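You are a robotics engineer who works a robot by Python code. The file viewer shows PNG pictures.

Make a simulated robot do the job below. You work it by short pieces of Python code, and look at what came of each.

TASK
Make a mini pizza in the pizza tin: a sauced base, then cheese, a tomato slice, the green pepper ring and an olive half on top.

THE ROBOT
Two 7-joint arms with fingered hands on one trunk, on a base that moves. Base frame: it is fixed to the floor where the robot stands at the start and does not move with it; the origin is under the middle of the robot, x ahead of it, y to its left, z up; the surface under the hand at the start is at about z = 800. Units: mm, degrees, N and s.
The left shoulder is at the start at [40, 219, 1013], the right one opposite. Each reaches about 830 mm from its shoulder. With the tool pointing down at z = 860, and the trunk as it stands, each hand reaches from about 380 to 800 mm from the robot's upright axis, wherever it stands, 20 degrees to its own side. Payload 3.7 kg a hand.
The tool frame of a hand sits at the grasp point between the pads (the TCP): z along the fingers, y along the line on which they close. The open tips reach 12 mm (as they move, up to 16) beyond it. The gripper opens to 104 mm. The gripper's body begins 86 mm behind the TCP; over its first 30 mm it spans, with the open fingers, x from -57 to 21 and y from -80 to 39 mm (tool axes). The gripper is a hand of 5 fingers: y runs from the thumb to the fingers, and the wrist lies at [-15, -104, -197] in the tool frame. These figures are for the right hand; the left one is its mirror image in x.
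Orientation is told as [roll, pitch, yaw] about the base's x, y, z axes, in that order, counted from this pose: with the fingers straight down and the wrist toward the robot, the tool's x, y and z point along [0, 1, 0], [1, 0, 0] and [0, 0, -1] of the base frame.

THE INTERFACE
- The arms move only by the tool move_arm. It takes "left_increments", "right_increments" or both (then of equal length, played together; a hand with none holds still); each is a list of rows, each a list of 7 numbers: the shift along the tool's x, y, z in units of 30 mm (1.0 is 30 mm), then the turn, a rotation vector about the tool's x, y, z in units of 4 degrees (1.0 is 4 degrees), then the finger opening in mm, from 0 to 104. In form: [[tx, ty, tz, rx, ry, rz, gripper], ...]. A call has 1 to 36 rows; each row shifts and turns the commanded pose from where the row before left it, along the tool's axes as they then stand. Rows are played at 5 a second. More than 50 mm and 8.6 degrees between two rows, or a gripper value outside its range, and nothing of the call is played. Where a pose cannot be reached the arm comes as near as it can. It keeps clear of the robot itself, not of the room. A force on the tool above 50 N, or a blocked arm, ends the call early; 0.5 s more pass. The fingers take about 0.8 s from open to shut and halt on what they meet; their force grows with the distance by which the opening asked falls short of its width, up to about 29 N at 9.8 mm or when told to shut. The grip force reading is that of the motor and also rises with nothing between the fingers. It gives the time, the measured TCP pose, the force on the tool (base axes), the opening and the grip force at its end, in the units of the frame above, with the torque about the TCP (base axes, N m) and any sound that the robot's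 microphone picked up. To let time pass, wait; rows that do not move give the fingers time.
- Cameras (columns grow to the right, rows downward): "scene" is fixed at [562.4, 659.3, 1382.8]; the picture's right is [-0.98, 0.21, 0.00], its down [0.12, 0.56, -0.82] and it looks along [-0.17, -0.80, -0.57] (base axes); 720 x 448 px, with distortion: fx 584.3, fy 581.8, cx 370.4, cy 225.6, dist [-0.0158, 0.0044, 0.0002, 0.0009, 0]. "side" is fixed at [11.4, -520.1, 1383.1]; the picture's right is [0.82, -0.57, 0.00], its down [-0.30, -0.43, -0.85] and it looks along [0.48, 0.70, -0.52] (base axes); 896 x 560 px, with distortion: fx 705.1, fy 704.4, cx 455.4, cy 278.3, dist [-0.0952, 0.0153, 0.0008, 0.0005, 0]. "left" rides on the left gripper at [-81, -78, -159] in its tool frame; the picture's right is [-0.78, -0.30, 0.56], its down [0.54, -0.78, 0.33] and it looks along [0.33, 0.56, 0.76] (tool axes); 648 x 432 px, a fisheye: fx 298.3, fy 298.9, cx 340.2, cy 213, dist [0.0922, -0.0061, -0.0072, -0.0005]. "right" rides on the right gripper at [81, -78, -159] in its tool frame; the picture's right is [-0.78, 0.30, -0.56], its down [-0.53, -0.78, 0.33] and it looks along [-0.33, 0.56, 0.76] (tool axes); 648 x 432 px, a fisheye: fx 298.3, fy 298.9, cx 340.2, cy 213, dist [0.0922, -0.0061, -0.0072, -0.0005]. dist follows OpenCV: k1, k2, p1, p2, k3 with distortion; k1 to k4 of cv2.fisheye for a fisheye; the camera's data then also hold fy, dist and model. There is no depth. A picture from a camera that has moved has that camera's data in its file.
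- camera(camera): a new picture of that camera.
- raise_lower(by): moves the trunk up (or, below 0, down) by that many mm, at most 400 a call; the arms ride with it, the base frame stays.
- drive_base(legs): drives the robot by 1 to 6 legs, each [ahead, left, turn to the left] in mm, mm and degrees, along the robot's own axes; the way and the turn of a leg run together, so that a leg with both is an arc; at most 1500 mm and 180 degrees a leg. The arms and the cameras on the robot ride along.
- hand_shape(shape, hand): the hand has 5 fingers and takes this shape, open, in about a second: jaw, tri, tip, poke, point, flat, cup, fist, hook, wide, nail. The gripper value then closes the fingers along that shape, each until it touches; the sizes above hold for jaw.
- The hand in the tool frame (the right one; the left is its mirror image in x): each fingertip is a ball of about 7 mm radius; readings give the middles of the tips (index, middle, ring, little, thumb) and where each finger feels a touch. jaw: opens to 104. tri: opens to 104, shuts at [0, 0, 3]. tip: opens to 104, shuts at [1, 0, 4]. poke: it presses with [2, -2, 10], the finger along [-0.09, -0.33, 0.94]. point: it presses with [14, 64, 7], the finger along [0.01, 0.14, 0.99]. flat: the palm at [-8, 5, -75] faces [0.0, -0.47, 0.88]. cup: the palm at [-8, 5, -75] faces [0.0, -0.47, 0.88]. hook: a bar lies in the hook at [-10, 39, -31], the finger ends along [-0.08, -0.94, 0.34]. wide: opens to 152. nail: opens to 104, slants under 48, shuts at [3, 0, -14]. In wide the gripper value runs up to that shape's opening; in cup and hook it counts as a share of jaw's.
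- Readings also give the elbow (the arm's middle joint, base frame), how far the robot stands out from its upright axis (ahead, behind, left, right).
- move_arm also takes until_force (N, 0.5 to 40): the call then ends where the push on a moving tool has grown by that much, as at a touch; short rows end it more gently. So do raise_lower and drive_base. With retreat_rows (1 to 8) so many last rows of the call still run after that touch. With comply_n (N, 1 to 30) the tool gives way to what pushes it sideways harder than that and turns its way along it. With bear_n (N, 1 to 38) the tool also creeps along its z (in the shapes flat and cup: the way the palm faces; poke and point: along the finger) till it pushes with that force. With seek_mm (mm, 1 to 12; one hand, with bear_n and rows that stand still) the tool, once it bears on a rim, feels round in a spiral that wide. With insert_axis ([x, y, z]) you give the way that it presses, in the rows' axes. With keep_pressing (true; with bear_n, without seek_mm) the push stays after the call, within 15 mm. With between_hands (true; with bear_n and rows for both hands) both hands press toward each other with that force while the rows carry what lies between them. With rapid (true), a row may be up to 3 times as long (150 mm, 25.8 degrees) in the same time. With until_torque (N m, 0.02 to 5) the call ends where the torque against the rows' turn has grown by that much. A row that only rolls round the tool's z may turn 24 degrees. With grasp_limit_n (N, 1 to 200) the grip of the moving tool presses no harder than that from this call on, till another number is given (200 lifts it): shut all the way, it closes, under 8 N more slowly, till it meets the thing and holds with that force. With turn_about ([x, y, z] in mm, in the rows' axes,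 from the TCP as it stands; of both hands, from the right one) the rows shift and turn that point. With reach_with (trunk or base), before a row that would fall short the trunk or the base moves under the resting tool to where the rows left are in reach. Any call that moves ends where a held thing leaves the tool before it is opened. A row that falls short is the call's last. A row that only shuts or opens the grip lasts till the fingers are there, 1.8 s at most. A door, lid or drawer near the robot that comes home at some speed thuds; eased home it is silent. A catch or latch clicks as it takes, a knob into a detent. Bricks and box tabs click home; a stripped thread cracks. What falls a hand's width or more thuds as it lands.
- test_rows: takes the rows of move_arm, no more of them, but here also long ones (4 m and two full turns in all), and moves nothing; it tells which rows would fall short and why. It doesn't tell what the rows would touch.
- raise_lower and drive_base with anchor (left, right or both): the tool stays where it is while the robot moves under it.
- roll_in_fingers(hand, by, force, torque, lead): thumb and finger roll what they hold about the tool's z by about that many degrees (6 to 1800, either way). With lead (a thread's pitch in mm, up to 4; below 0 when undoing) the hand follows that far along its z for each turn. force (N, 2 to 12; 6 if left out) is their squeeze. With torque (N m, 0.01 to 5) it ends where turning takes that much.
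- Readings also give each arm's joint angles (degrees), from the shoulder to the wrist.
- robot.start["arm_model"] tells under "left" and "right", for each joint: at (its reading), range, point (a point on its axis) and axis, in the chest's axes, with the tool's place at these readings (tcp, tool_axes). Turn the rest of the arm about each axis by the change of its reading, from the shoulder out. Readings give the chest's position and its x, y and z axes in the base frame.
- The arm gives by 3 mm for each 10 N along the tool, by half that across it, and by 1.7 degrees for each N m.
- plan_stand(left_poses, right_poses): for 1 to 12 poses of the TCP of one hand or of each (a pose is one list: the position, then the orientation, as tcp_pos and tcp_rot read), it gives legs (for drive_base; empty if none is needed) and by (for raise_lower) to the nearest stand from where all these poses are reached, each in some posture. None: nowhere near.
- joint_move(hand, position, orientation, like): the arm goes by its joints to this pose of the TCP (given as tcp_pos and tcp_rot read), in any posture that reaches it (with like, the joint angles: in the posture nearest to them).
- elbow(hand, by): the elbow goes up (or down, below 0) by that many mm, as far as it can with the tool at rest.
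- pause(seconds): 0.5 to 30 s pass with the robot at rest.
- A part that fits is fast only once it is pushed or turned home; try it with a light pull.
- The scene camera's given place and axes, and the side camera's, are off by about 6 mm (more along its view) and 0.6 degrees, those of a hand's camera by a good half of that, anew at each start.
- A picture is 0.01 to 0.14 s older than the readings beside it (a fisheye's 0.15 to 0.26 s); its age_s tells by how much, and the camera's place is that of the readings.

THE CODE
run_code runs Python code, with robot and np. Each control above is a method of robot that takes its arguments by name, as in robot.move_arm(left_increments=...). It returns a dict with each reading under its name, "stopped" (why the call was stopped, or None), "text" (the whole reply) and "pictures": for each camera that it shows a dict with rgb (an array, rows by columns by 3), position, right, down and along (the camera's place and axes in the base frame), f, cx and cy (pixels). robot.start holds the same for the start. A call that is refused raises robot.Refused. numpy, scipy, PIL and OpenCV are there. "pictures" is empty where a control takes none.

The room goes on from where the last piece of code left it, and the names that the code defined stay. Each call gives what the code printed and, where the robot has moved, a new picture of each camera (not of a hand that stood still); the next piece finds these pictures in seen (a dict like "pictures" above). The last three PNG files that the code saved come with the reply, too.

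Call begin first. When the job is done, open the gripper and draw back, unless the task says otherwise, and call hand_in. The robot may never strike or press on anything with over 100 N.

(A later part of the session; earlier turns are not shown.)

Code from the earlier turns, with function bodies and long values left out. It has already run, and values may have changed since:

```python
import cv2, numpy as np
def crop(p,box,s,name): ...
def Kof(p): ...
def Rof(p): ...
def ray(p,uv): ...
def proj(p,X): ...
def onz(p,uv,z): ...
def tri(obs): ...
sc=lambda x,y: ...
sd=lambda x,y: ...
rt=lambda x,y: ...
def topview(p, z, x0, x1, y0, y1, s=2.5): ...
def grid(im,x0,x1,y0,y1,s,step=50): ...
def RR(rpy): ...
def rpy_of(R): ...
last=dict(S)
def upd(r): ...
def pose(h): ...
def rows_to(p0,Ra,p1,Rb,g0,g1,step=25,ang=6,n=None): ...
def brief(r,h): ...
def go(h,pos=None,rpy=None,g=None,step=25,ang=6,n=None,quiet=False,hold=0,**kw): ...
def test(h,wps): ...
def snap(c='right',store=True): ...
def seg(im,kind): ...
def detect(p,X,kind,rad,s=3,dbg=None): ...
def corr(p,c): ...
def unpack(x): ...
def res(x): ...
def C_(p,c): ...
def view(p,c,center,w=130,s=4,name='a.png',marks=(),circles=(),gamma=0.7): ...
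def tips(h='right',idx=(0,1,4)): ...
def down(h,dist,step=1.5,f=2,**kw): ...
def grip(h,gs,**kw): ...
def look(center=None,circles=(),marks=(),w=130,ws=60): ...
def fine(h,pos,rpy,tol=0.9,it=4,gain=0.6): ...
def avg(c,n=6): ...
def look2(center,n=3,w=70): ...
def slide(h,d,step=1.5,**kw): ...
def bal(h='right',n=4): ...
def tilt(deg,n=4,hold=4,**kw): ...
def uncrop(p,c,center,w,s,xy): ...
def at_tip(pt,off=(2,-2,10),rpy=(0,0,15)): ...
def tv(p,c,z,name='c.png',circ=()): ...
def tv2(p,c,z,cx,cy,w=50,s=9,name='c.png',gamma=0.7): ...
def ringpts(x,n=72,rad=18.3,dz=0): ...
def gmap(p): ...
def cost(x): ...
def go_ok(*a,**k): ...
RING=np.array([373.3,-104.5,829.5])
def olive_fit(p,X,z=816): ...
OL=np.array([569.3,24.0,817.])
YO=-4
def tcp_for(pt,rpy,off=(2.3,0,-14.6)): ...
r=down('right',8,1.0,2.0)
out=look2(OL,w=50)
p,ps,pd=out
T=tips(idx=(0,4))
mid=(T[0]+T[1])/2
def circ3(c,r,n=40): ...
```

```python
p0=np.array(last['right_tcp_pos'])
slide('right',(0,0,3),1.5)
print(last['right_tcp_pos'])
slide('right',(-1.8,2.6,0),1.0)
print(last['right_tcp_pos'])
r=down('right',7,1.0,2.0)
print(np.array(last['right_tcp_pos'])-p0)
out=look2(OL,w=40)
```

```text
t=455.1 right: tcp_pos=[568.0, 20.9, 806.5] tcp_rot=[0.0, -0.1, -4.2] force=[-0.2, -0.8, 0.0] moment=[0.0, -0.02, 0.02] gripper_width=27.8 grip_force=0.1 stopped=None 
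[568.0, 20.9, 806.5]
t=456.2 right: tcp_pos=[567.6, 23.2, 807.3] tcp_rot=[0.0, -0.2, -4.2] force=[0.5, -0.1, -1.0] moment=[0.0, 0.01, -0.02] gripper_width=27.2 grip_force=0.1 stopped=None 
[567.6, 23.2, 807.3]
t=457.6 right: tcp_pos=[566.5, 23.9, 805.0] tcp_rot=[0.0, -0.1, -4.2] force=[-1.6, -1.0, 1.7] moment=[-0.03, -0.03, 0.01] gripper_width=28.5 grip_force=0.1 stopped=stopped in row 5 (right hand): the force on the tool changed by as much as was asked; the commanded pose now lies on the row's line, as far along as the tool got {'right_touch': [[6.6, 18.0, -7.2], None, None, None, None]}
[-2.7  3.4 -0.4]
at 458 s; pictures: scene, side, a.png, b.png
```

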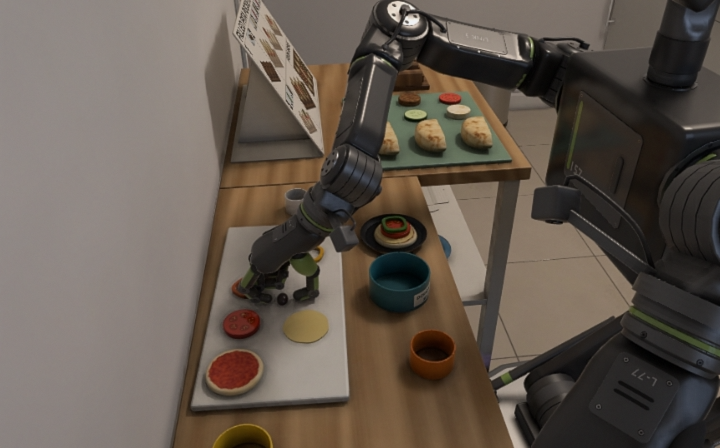

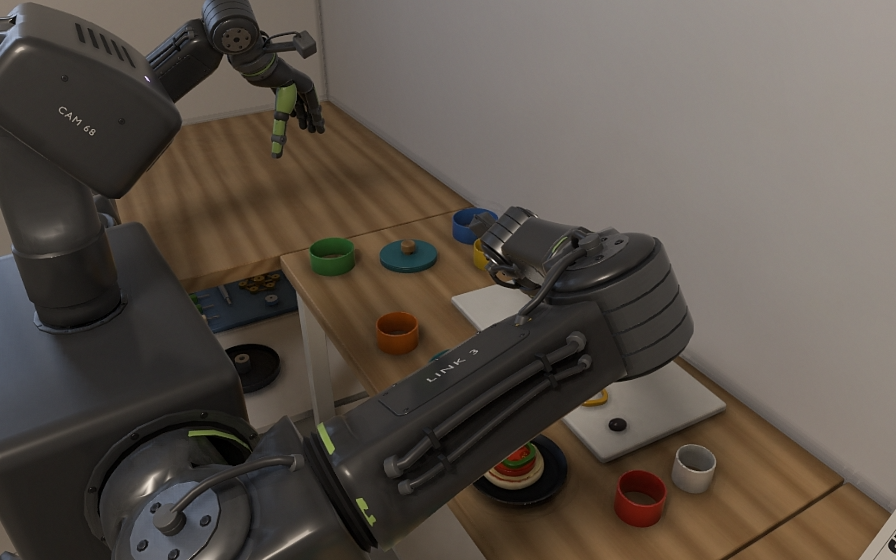

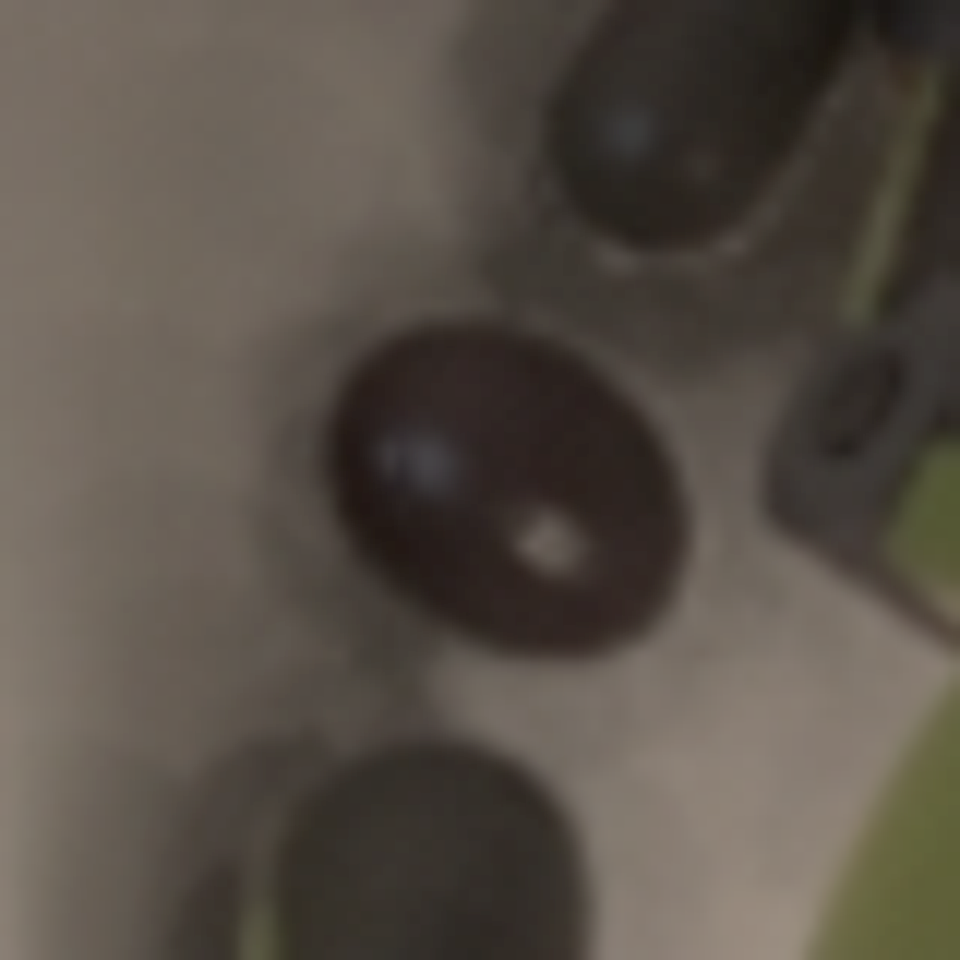

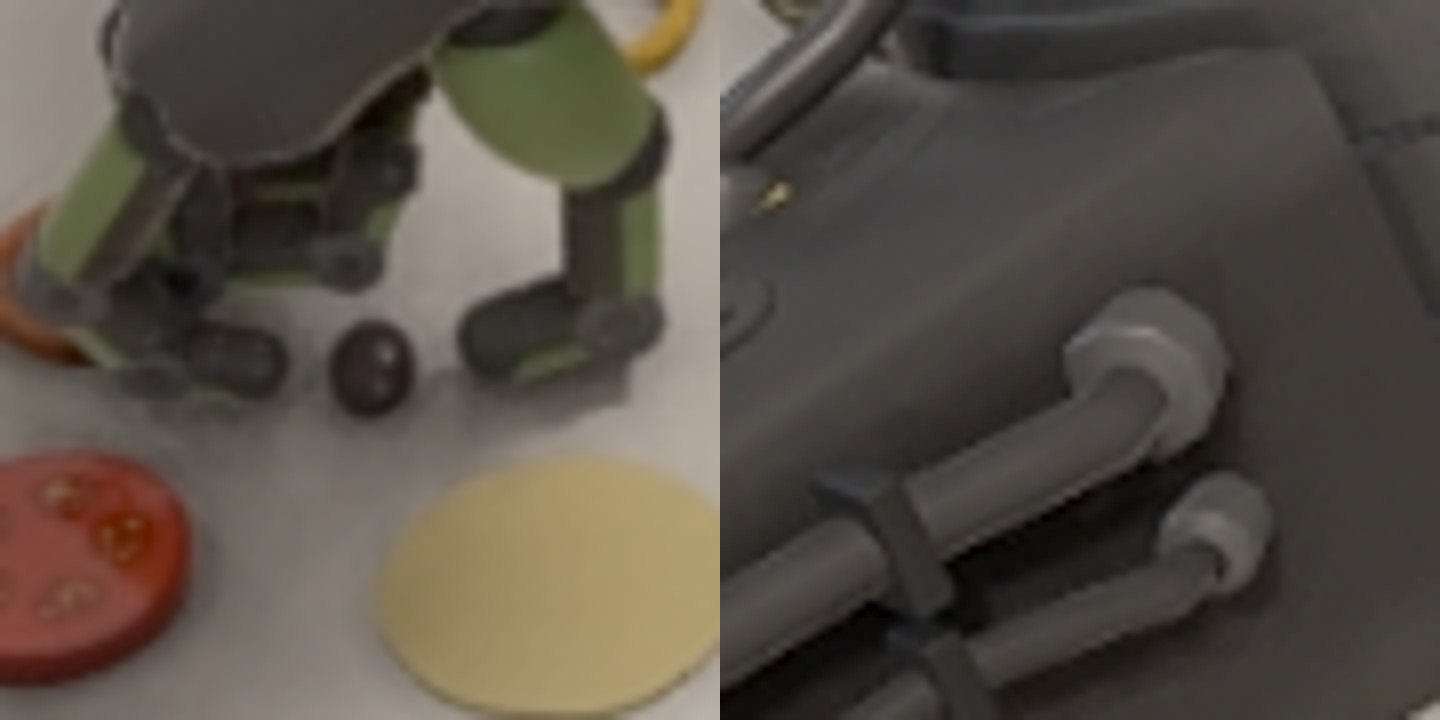

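```python
r=grip('right',[28,28],bear_n=3)
print(r.get('right_fingertips'),r.get('right_touch'))
r=grip('right',[0,0,0],bear_n=3,grasp_limit_n=5)
print(r.get('right_fingertips'),r.get('right_touch'))
out=look2(OL,w=40)
```

```text
t=458.9 right: tcp_pos=[567.5, 24.2, 805.6] tcp_rot=[0.1, -0.3, -4.2] force=[0.5, -1.1, 3.8] moment=[0.03, -0.01, -0.03] gripper_width=28.4 grip_force=0.1 stopped=None {'right_touch': [[5.8, 16.9, -6.9], None, None, None, [0.4, -22.6, -7.7]]}
[[1.2, 20.5, -14.1], [-9.1, -4.0, -47.0], [-25.2, -7.0, -55.3], [-37.3, -7.9, -61.7], [2.0, -21.7, -15.6]]
[[1.2, 20.5, -14.1], [-9.1, -4.0, -47.0], [-25.2, -7.0, -55.3], [-37.3, -7.9, -61.7], [2.0, -21.7, -15.6]] [[5.8, 16.9, -6.9], None, None, None, [0.4, -22.6, -7.7]]
t=459.9 right: tcp_pos=[567.6, 24.4, 805.7] tcp_rot=[0.1, -0.3, -4.2] force=[0.1, -0.6, 2.3] moment=[0.0, -0.03, -0.02] gripper_width=12.7 grip_force=5.1 stopped=None {'right_touch': [[3.7, 10.2, -10.7], None, None, None, [3.2, -9.5, -14.1]]}
[[2.7, 12.7, -15.1], [-9.3, -4.4, -47.7], [-24.6, -7.4, -56.9], [-37.3, -7.9, -61.7], [3.1, -15.9, -15.9]]
[[2.7, 12.7, -15.1], [-9.3, -4.4, -47.7], [-24.6, -7.4, -56.9], [-37.3, -7.9, -61.7], [3.1, -15.9, -15.9]] [[3.7, 10.2, -10.7], None, None, None, [3.2, -9.5, -14.1]]
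at 460 s; pictures: scene, right, side, a.png, b.png
```

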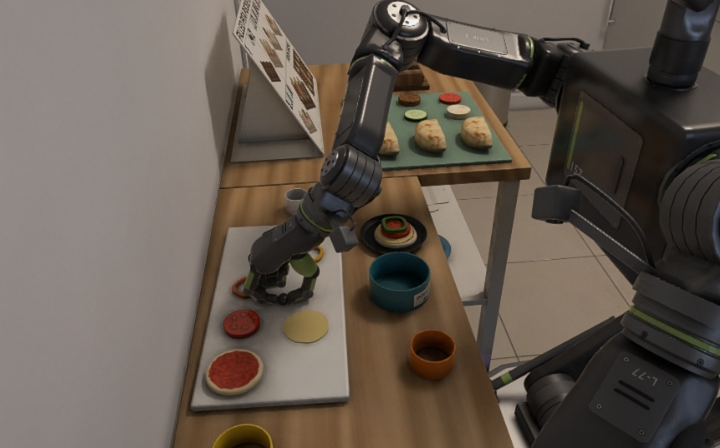

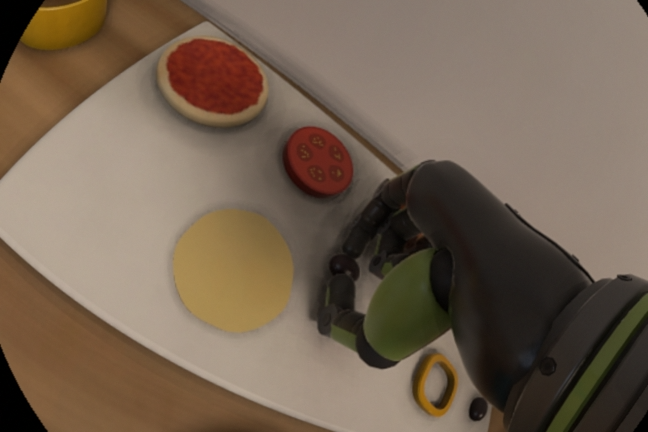

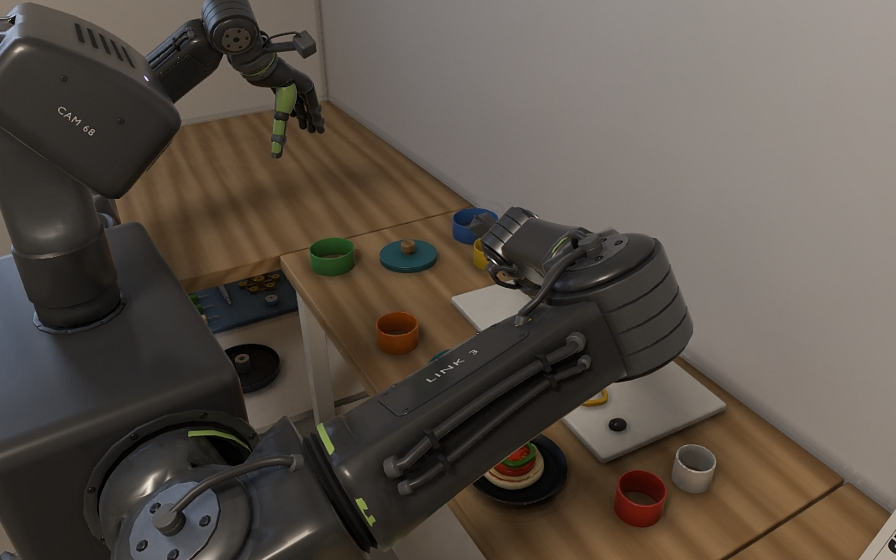

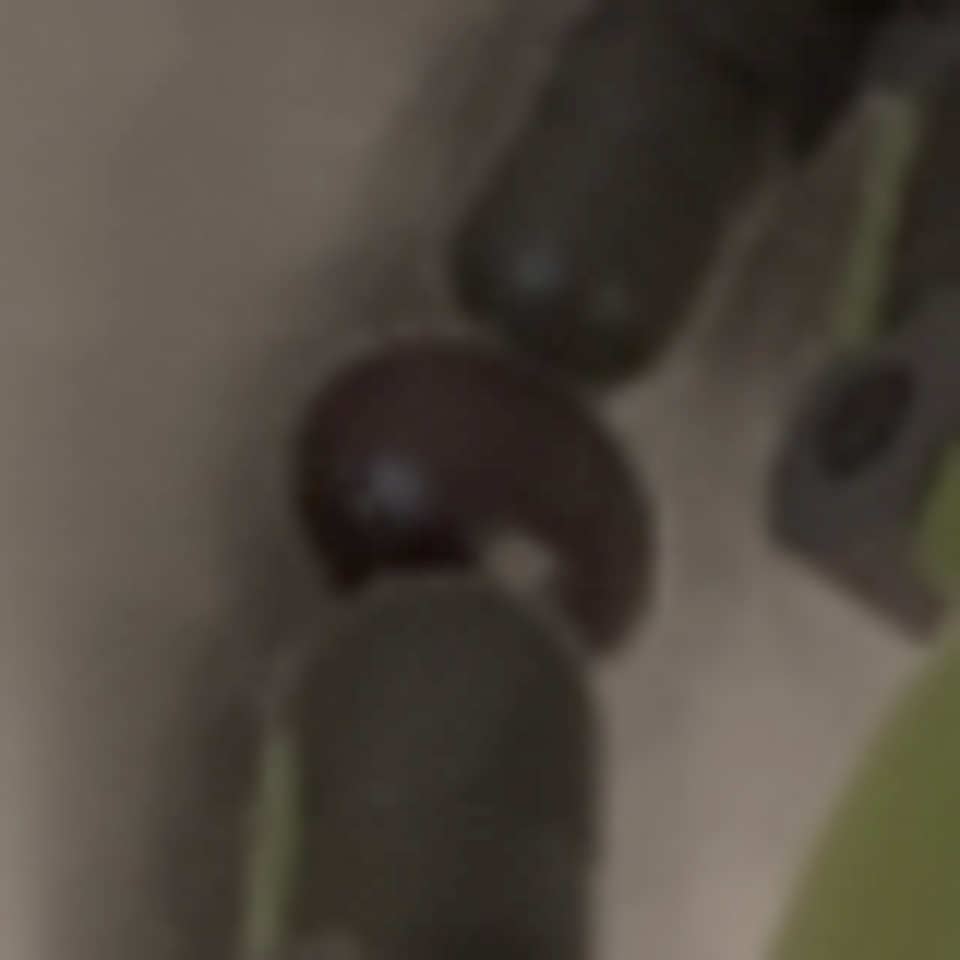

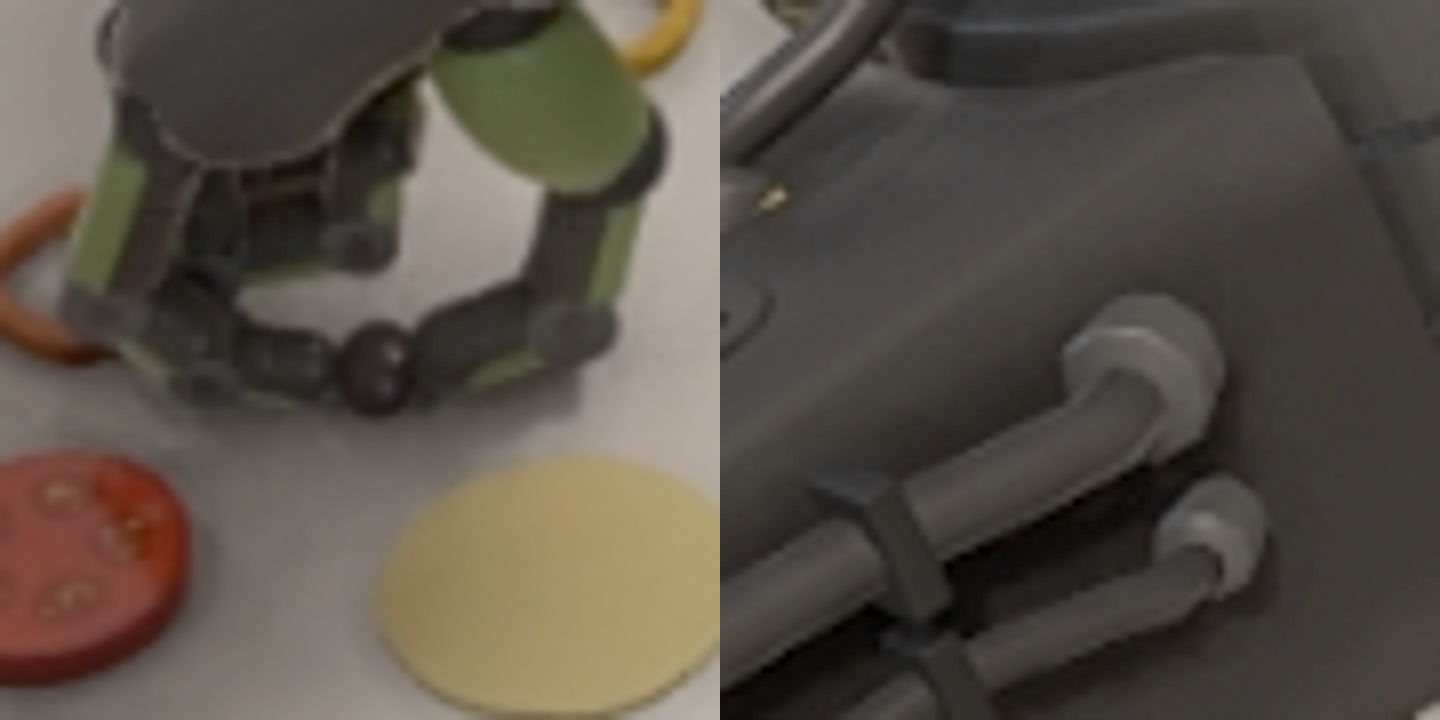

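```python
r=slide('right',(0,0,10),4)
print(r.get('right_fingertips'),r.get('right_touch'))
for i in range(3):
    r=robot.pause(seconds=1.5); upd(r)
    print(r['time'],r['right_gripper_width'],r['right_grip_force'],r.get('right_touch'),r['right_fingertips'][0],r['right_fingertips'][4])
out=look2(OL+np.array([0,0,8]),w=40)
```

```text
t=461.4 right: tcp_pos=[568.7, 23.7, 812.5] tcp_rot=[0.1, -0.3, -4.1] force=[0.0, -0.3, 0.2] moment=[-0.01, 0.02, 0.04] gripper_width=10.9 grip_force=4.7 stopped=None {'right_touch': [[2.9, 7.0, -12.0], None, None, None, [2.5, -9.7, -14.0]]}
[[4.4, 12.9, -12.7], [-9.4, -2.7, -56.5], [-24.9, -6.1, -64.8], [-37.5, -6.5, -68.3], [2.6, -13.9, -14.9]] [[2.9, 7.0, -12.0], None, None, None, [2.5, -9.7, -14.0]]
462.9 10.9 4.9 [[2.3, 7.1, -11.1], None, None, None, [3.7, -8.6, -13.6]] [4.4, 12.9, -12.7] [2.6, -13.9, -14.9]
464.4 10.9 4.9 [[2.8, 6.9, -12.7], None, None, None, [3.7, -8.4, -14.0]] [4.4, 12.9, -12.7] [2.6, -13.9, -14.9]
465.9 11.2 4.7 [[2.2, 7.6, -12.3], None, None, None, [3.7, -9.4, -14.2]] [3.3, 12.1, -14.0] [4.5, -14.7, -15.1]
at 466 s; pictures: scene, right, side, a.png, b.png
```

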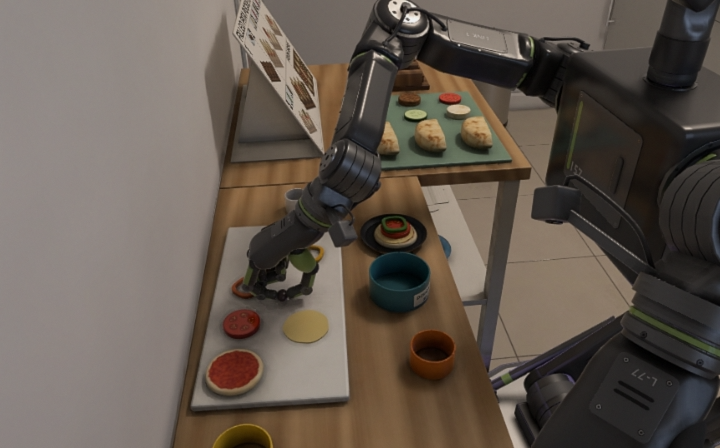

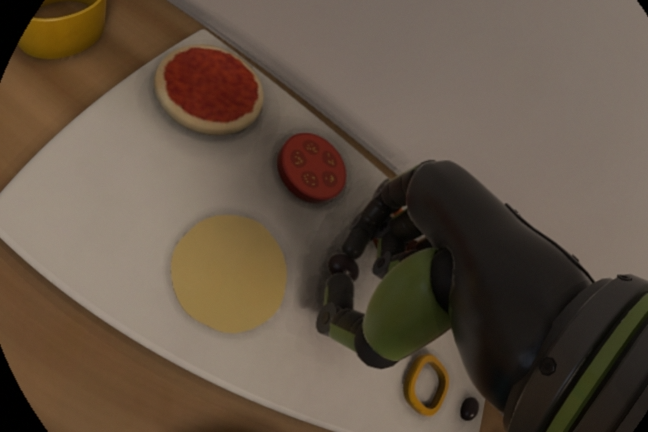

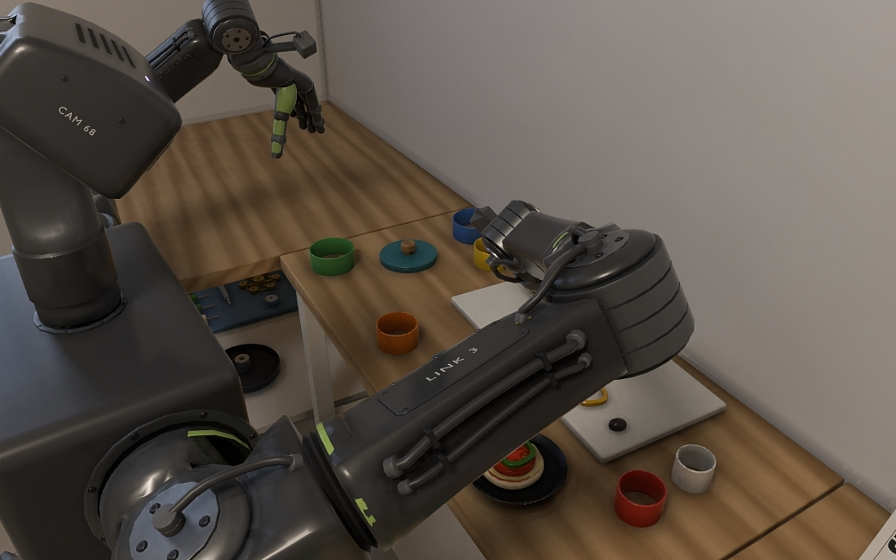

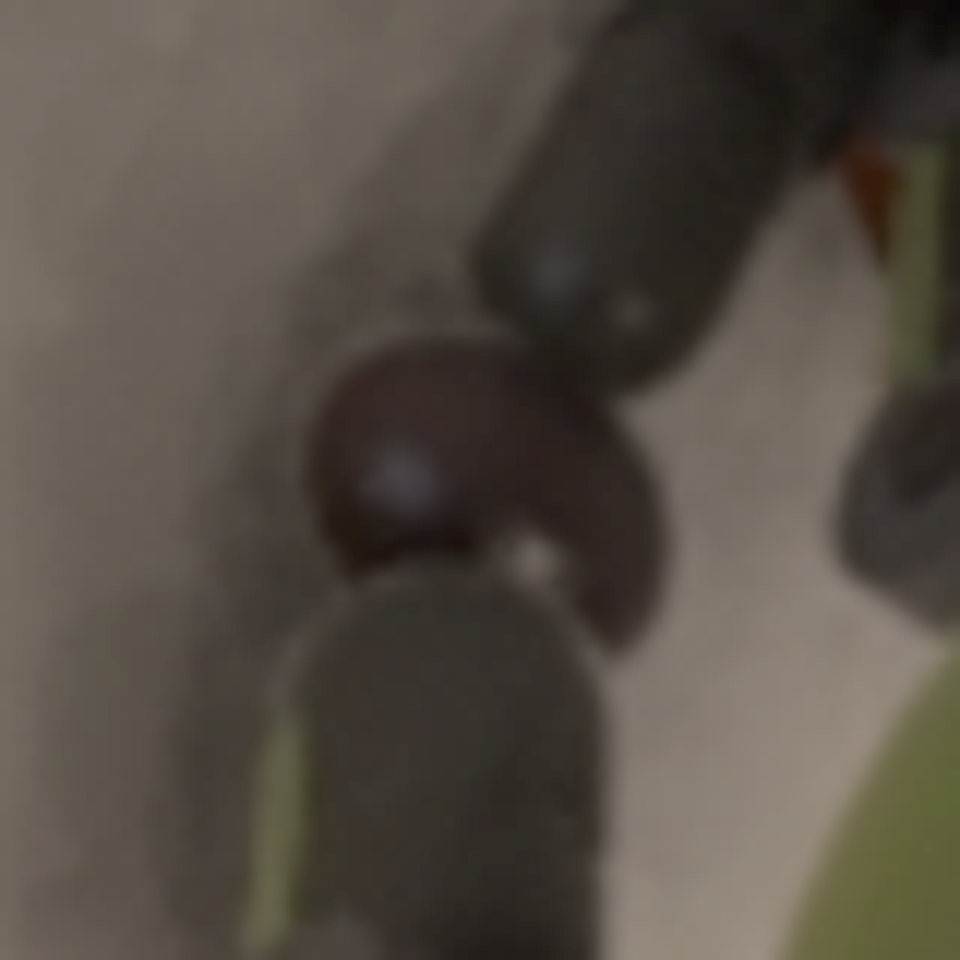

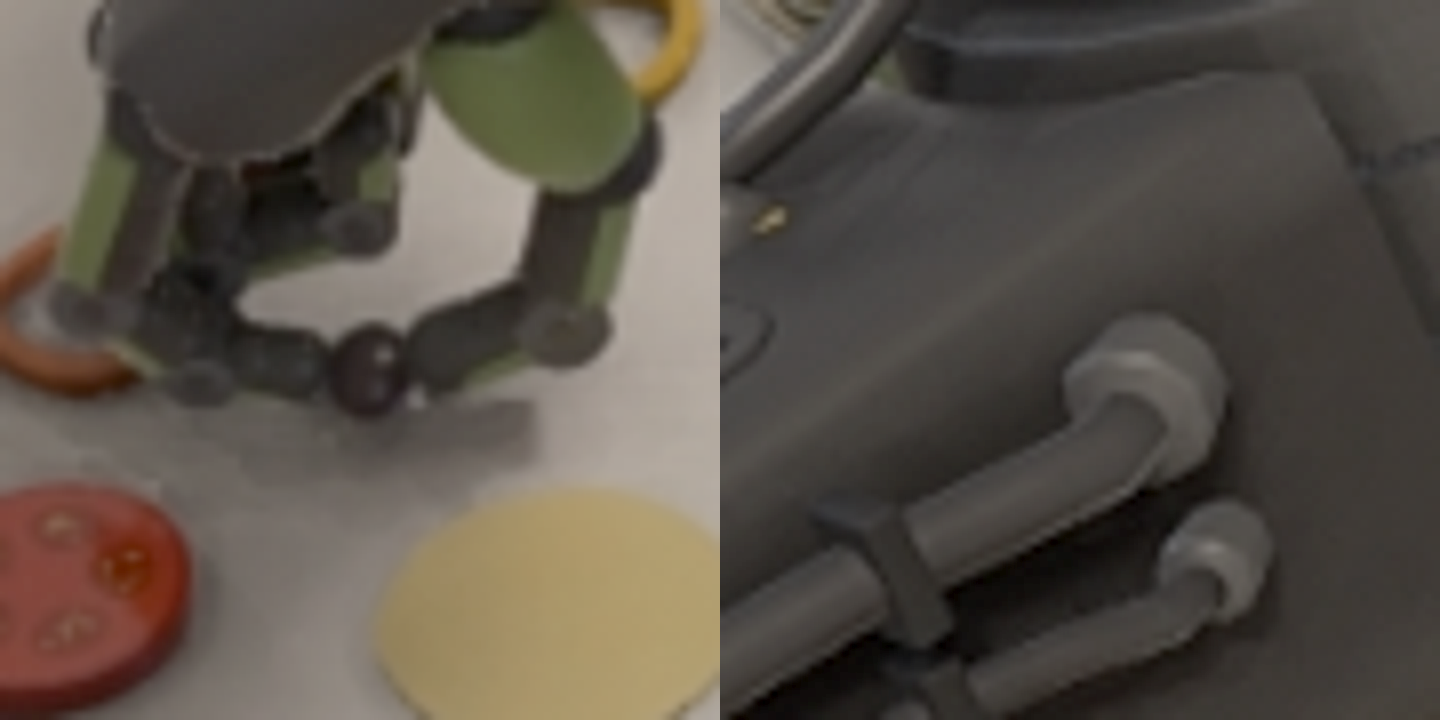

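```python
OFF=(3.5,-1.0,-12.0)
RP_=[0,0,0]
tg=tcp_for(np.array([RING[0],RING[1],852.0]),RP_,off=OFF); print(tg)
test('right',[([555,5,832],[0,0,-4]),([490,-75,838],[0,0,-2]),(tg,RP_),(tg-np.array([0,0,16]),RP_)])
go_ok('right',[562,15,830],[0,0,-4],step=8)
print(last['right_touch'],last['right_gripper_width'])
go_ok('right',[490,-75,836],[0,0,-2],step=15)
print(last['right_touch'],last['right_gripper_width'])
go_ok('right',tg,RP_,step=15)
print(last['right_touch'],last['right_gripper_width'])
out=look2(np.array([RING[0],RING[1],838]),w=50)
```

```text
[ 374.3 -108.   840. ]
every row is in reach
right fingertips at the last pose, as now bent (base frame): [[385.0, -106.0, 840.0], [370.0, -118.0, 883.0], [368.0, -134.0, 890.0], [367.0, -146.0, 896.0], [358.0, -105.0, 841.0]]
t=467.5 right: tcp_pos=[561.3, 14.8, 832.0] tcp_rot=[0.1, -0.1, -4.1] force=[1.1, -0.7, -0.4] moment=[0.01, 0.04, 0.01] gripper_width=11.3 grip_force=5.0 stopped=None {'right_touch': [[2.8, 7.2, -12.9], None, None, None, [4.0, -9.2, -13.4]]}
[[2.8, 7.2, -12.9], None, None, None, [4.0, -9.2, -13.4]] 11.3
t=469.6 right: tcp_pos=[490.0, -76.1, 835.3] tcp_rot=[0.0, 0.0, -1.8] force=[-0.4, 0.1, 0.4] moment=[0.0, 0.0, 0.01] gripper_width=11.2 grip_force=4.7 stopped=None {'right_touch': [[2.7, 6.5, -13.0], None, None, None, [2.8, -8.7, -14.1]]}
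[[2.7, 6.5, -13.0], None, None, None, [2.8, -8.7, -14.1]] 11.2
t=471.9 right: tcp_pos=[372.8, -107.8, 840.6] tcp_rot=[-0.1, 0.4, -0.3] force=[-0.5, -0.3, 0.0] moment=[0.0, 0.0, 0.0] gripper_width=11.2 grip_force=4.9 stopped=None {'right_touch': [[3.2, 7.4, -12.1], None, None, None, [3.4, -8.9, -14.2]]}
[[3.2, 7.4, -12.1], None, None, None, [3.4, -8.9, -14.2]] 11.2
at 472 s; pictures: scene, right, side, a.png, b.png
```

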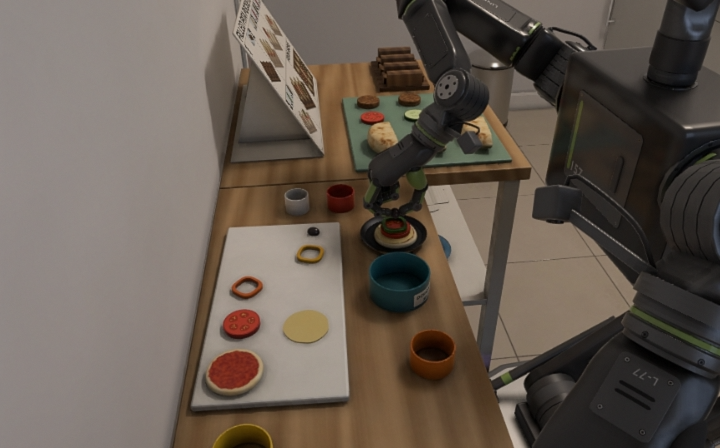

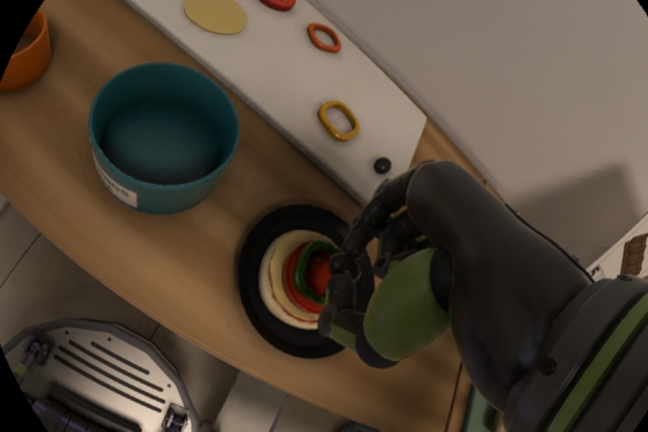

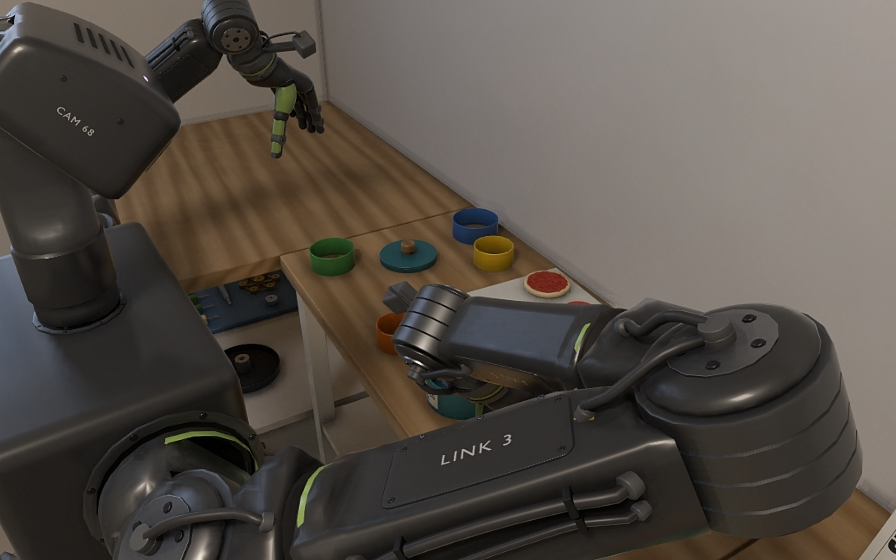

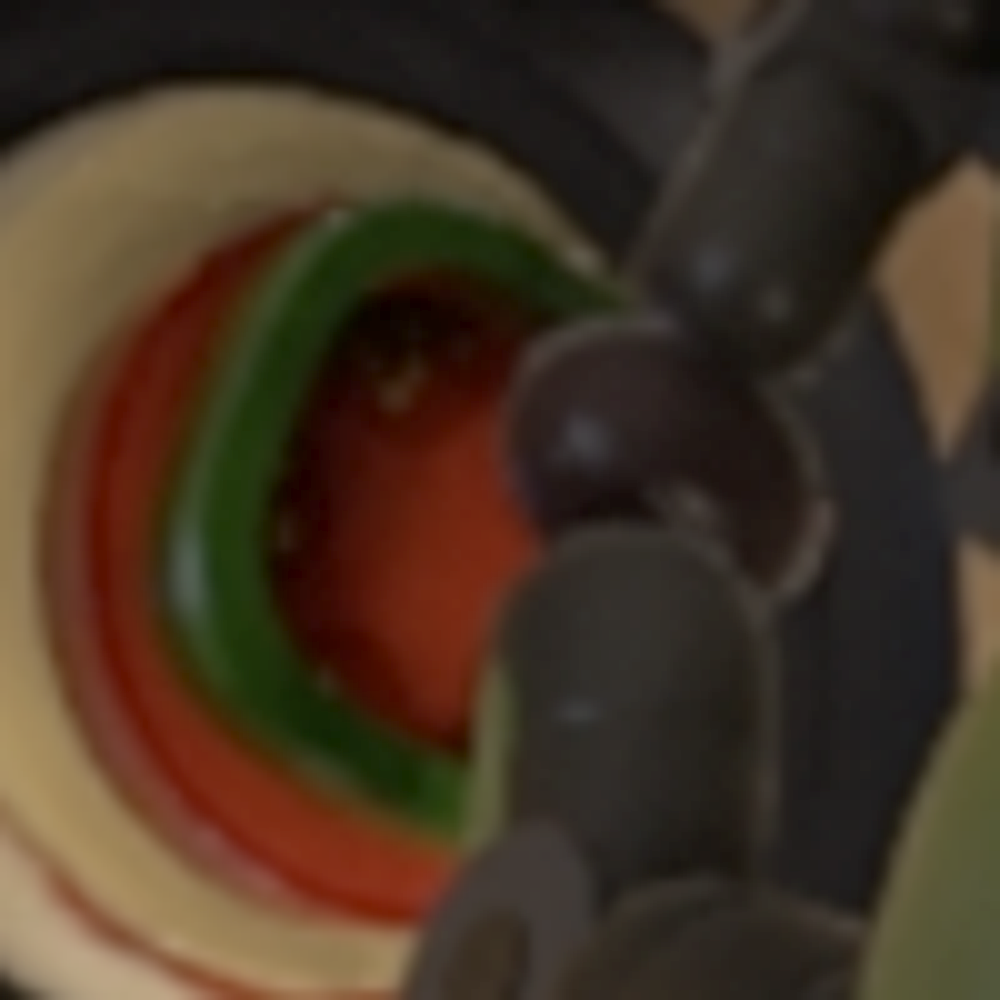

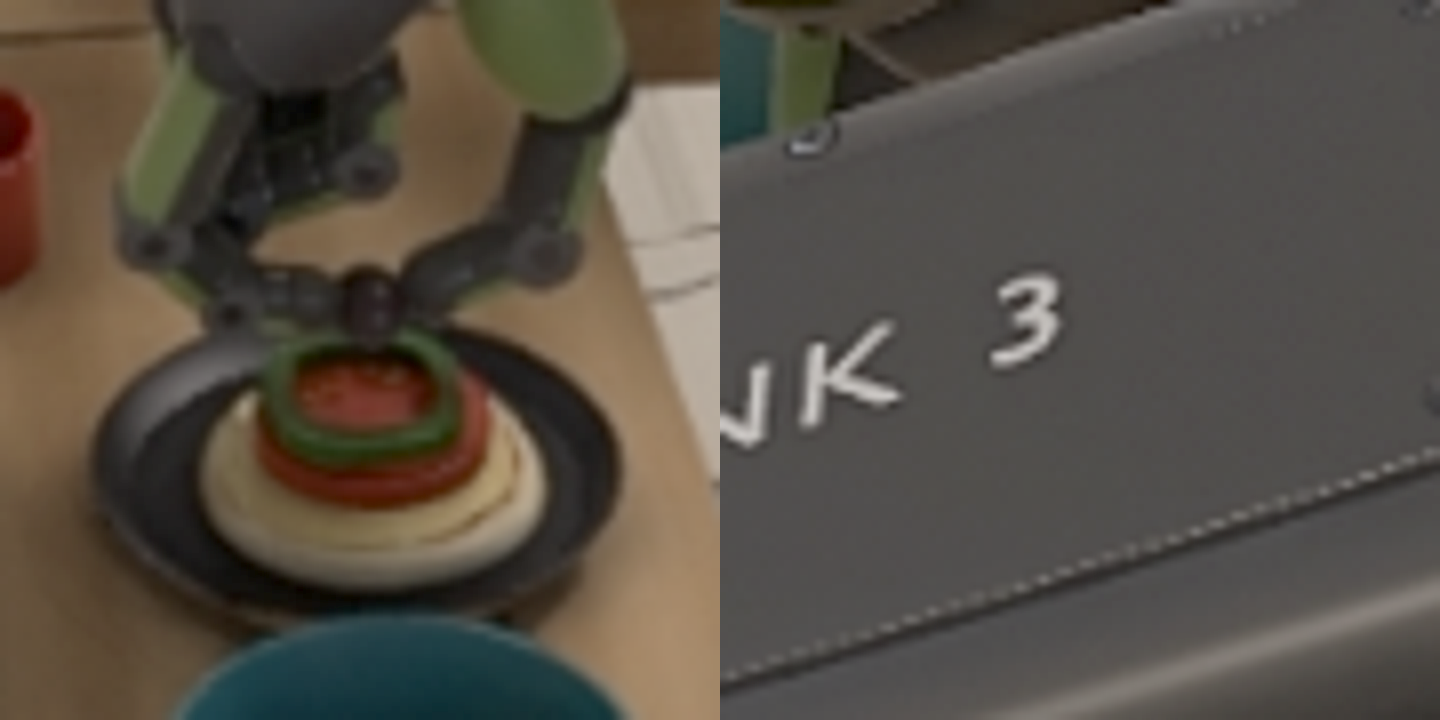

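```python
go_ok('right',[374.4,-107.8,832],RP_,step=3)
r=down('right',9,1.0,1.2)
print(r.get('right_touch'))
out=look2(np.array([RING[0],RING[1],833]),w=45)
```

```text
t=473.2 right: tcp_pos=[373.8, -106.8, 832.0] tcp_rot=[-0.2, -0.2, 0.1] force=[0.2, -0.5, 0.3] moment=[-0.02, 0.02, 0.01] gripper_width=11.2 grip_force=5.2 stopped=None {'right_touch': [[3.3, 6.9, -12.4], None, None, None, [3.0, -9.3, -13.9]]}
t=476.0 right: tcp_pos=[374.8, -107.8, 824.8] tcp_rot=[-0.2, -0.3, 0.1] force=[-0.5, 0.4, 0.7] moment=[-0.01, -0.03, 0.01] gripper_width=11.3 grip_force=5.0 stopped=stopped in row 9 (right hand): the force on the tool changed by as much as was asked; the commanded pose now lies on the row's line, as far along as the tool got {'right_touch': [[2.5, 7.9, -11.2], None, None, None, [3.2, -8.5, -12.2]]}
[[2.5, 7.9, -11.2], None, None, None, [3.2, -8.5, -12.2]]
at 476 s; pictures: scene, right, side, a.png, b.png
```

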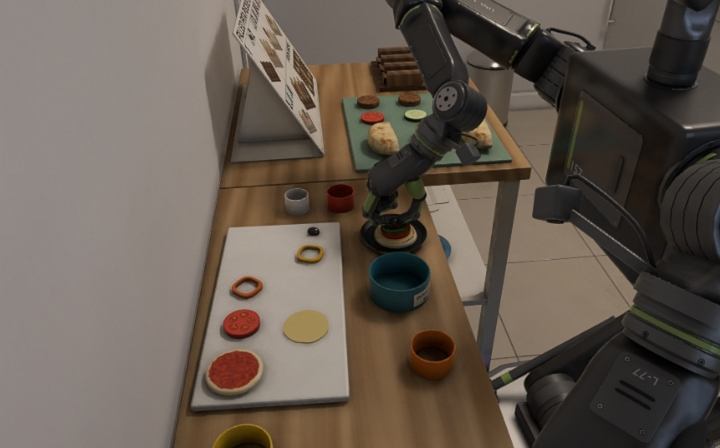

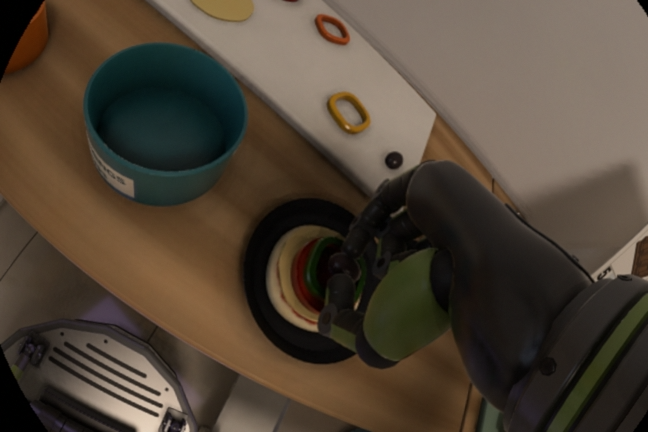

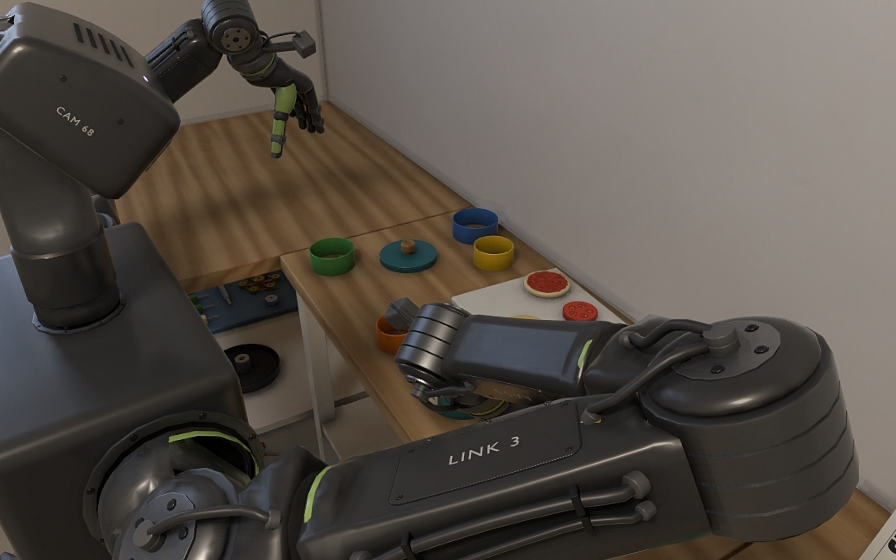

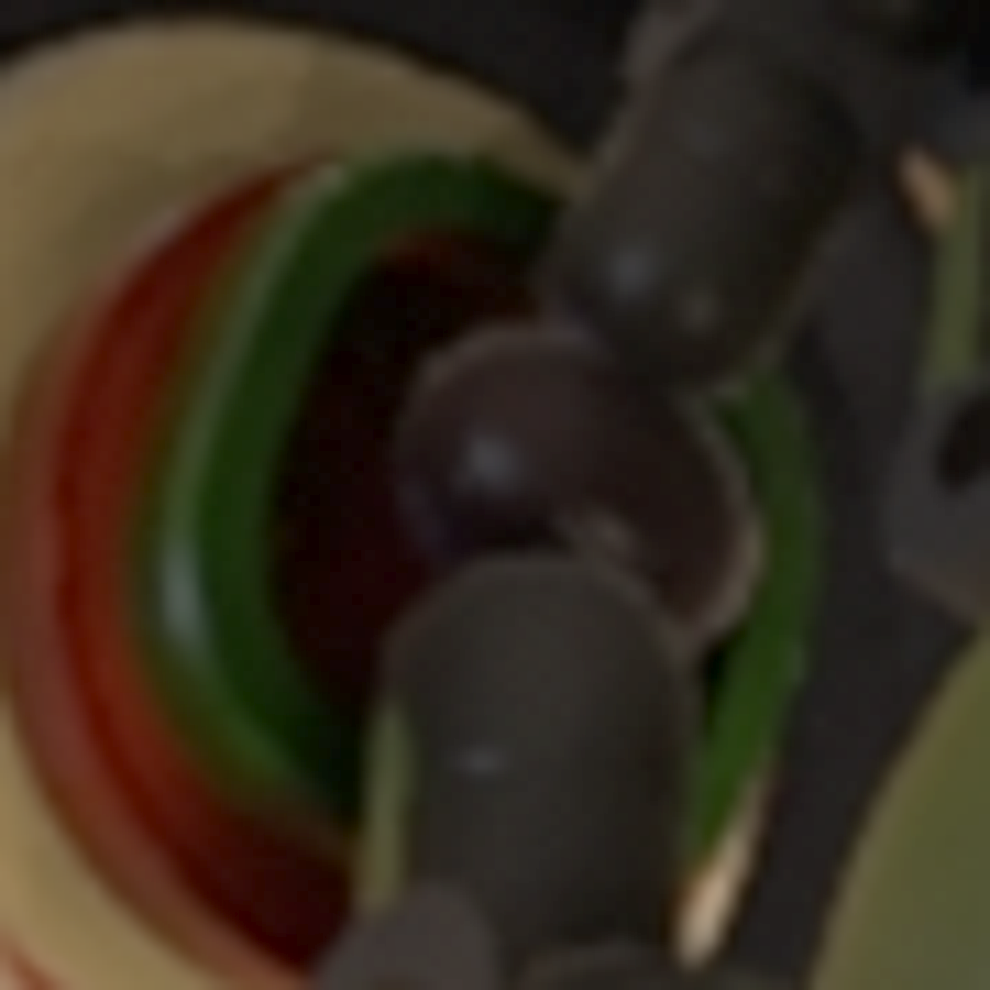

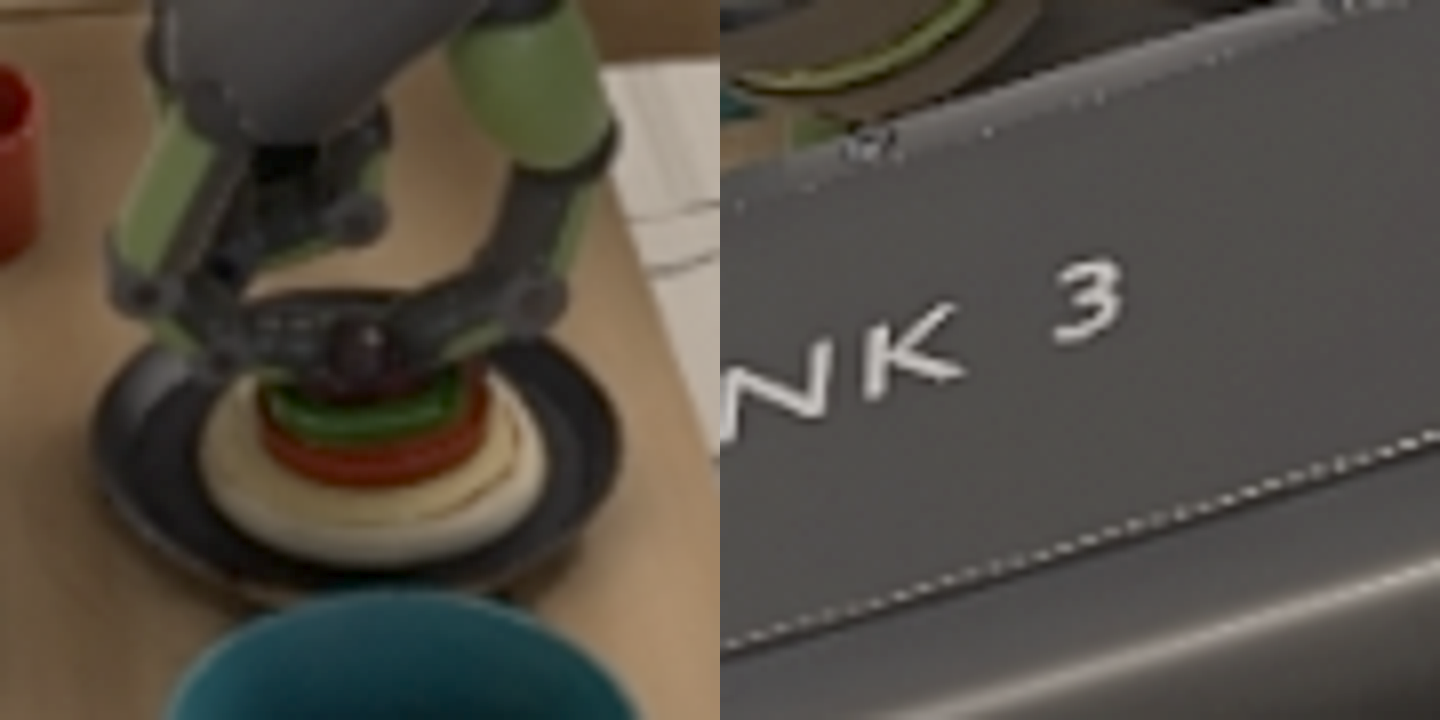

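```python
r=slide('right',(0,0,1.6),0.8)
r=grip('right',[4,8,12,15,18,21,22,22])
print(r.get('right_touch'),r['right_fingertips'])
out=look2(np.array([RING[0],RING[1],833]),w=45)
```

```text
t=477.8 right: tcp_pos=[375.3, -108.3, 824.3] tcp_rot=[-0.2, -0.2, 0.1] force=[-0.5, -0.1, 0.8] moment=[0.01, 0.0, 0.03] gripper_width=10.6 grip_force=5.0 stopped=None {'right_touch': [[3.4, 6.5, -13.5], None, None, None, [2.1, -8.7, -13.1]]}
t=480.0 right: tcp_pos=[375.3, -108.3, 824.3] tcp_rot=[-0.2, -0.2, 0.1] force=[0.5, 0.3, 0.2] moment=[-0.03, -0.01, 0.0] gripper_width=21.1 grip_force=0.1 stopped=None 
[[3.7, 18.4, -12.7], [-8.8, -3.4, -48.2], [-25.0, -8.1, -56.6], [-35.0, -8.4, -63.4], [2.8, -19.1, -15.8]]
None [[3.7, 18.4, -12.7], [-8.8, -3.4, -48.2], [-25.0, -8.1, -56.6], [-35.0, -8.4, -63.4], [2.8, -19.1, -15.8]]
at 481 s; pictures: scene, right, side, a.png, b.png
```

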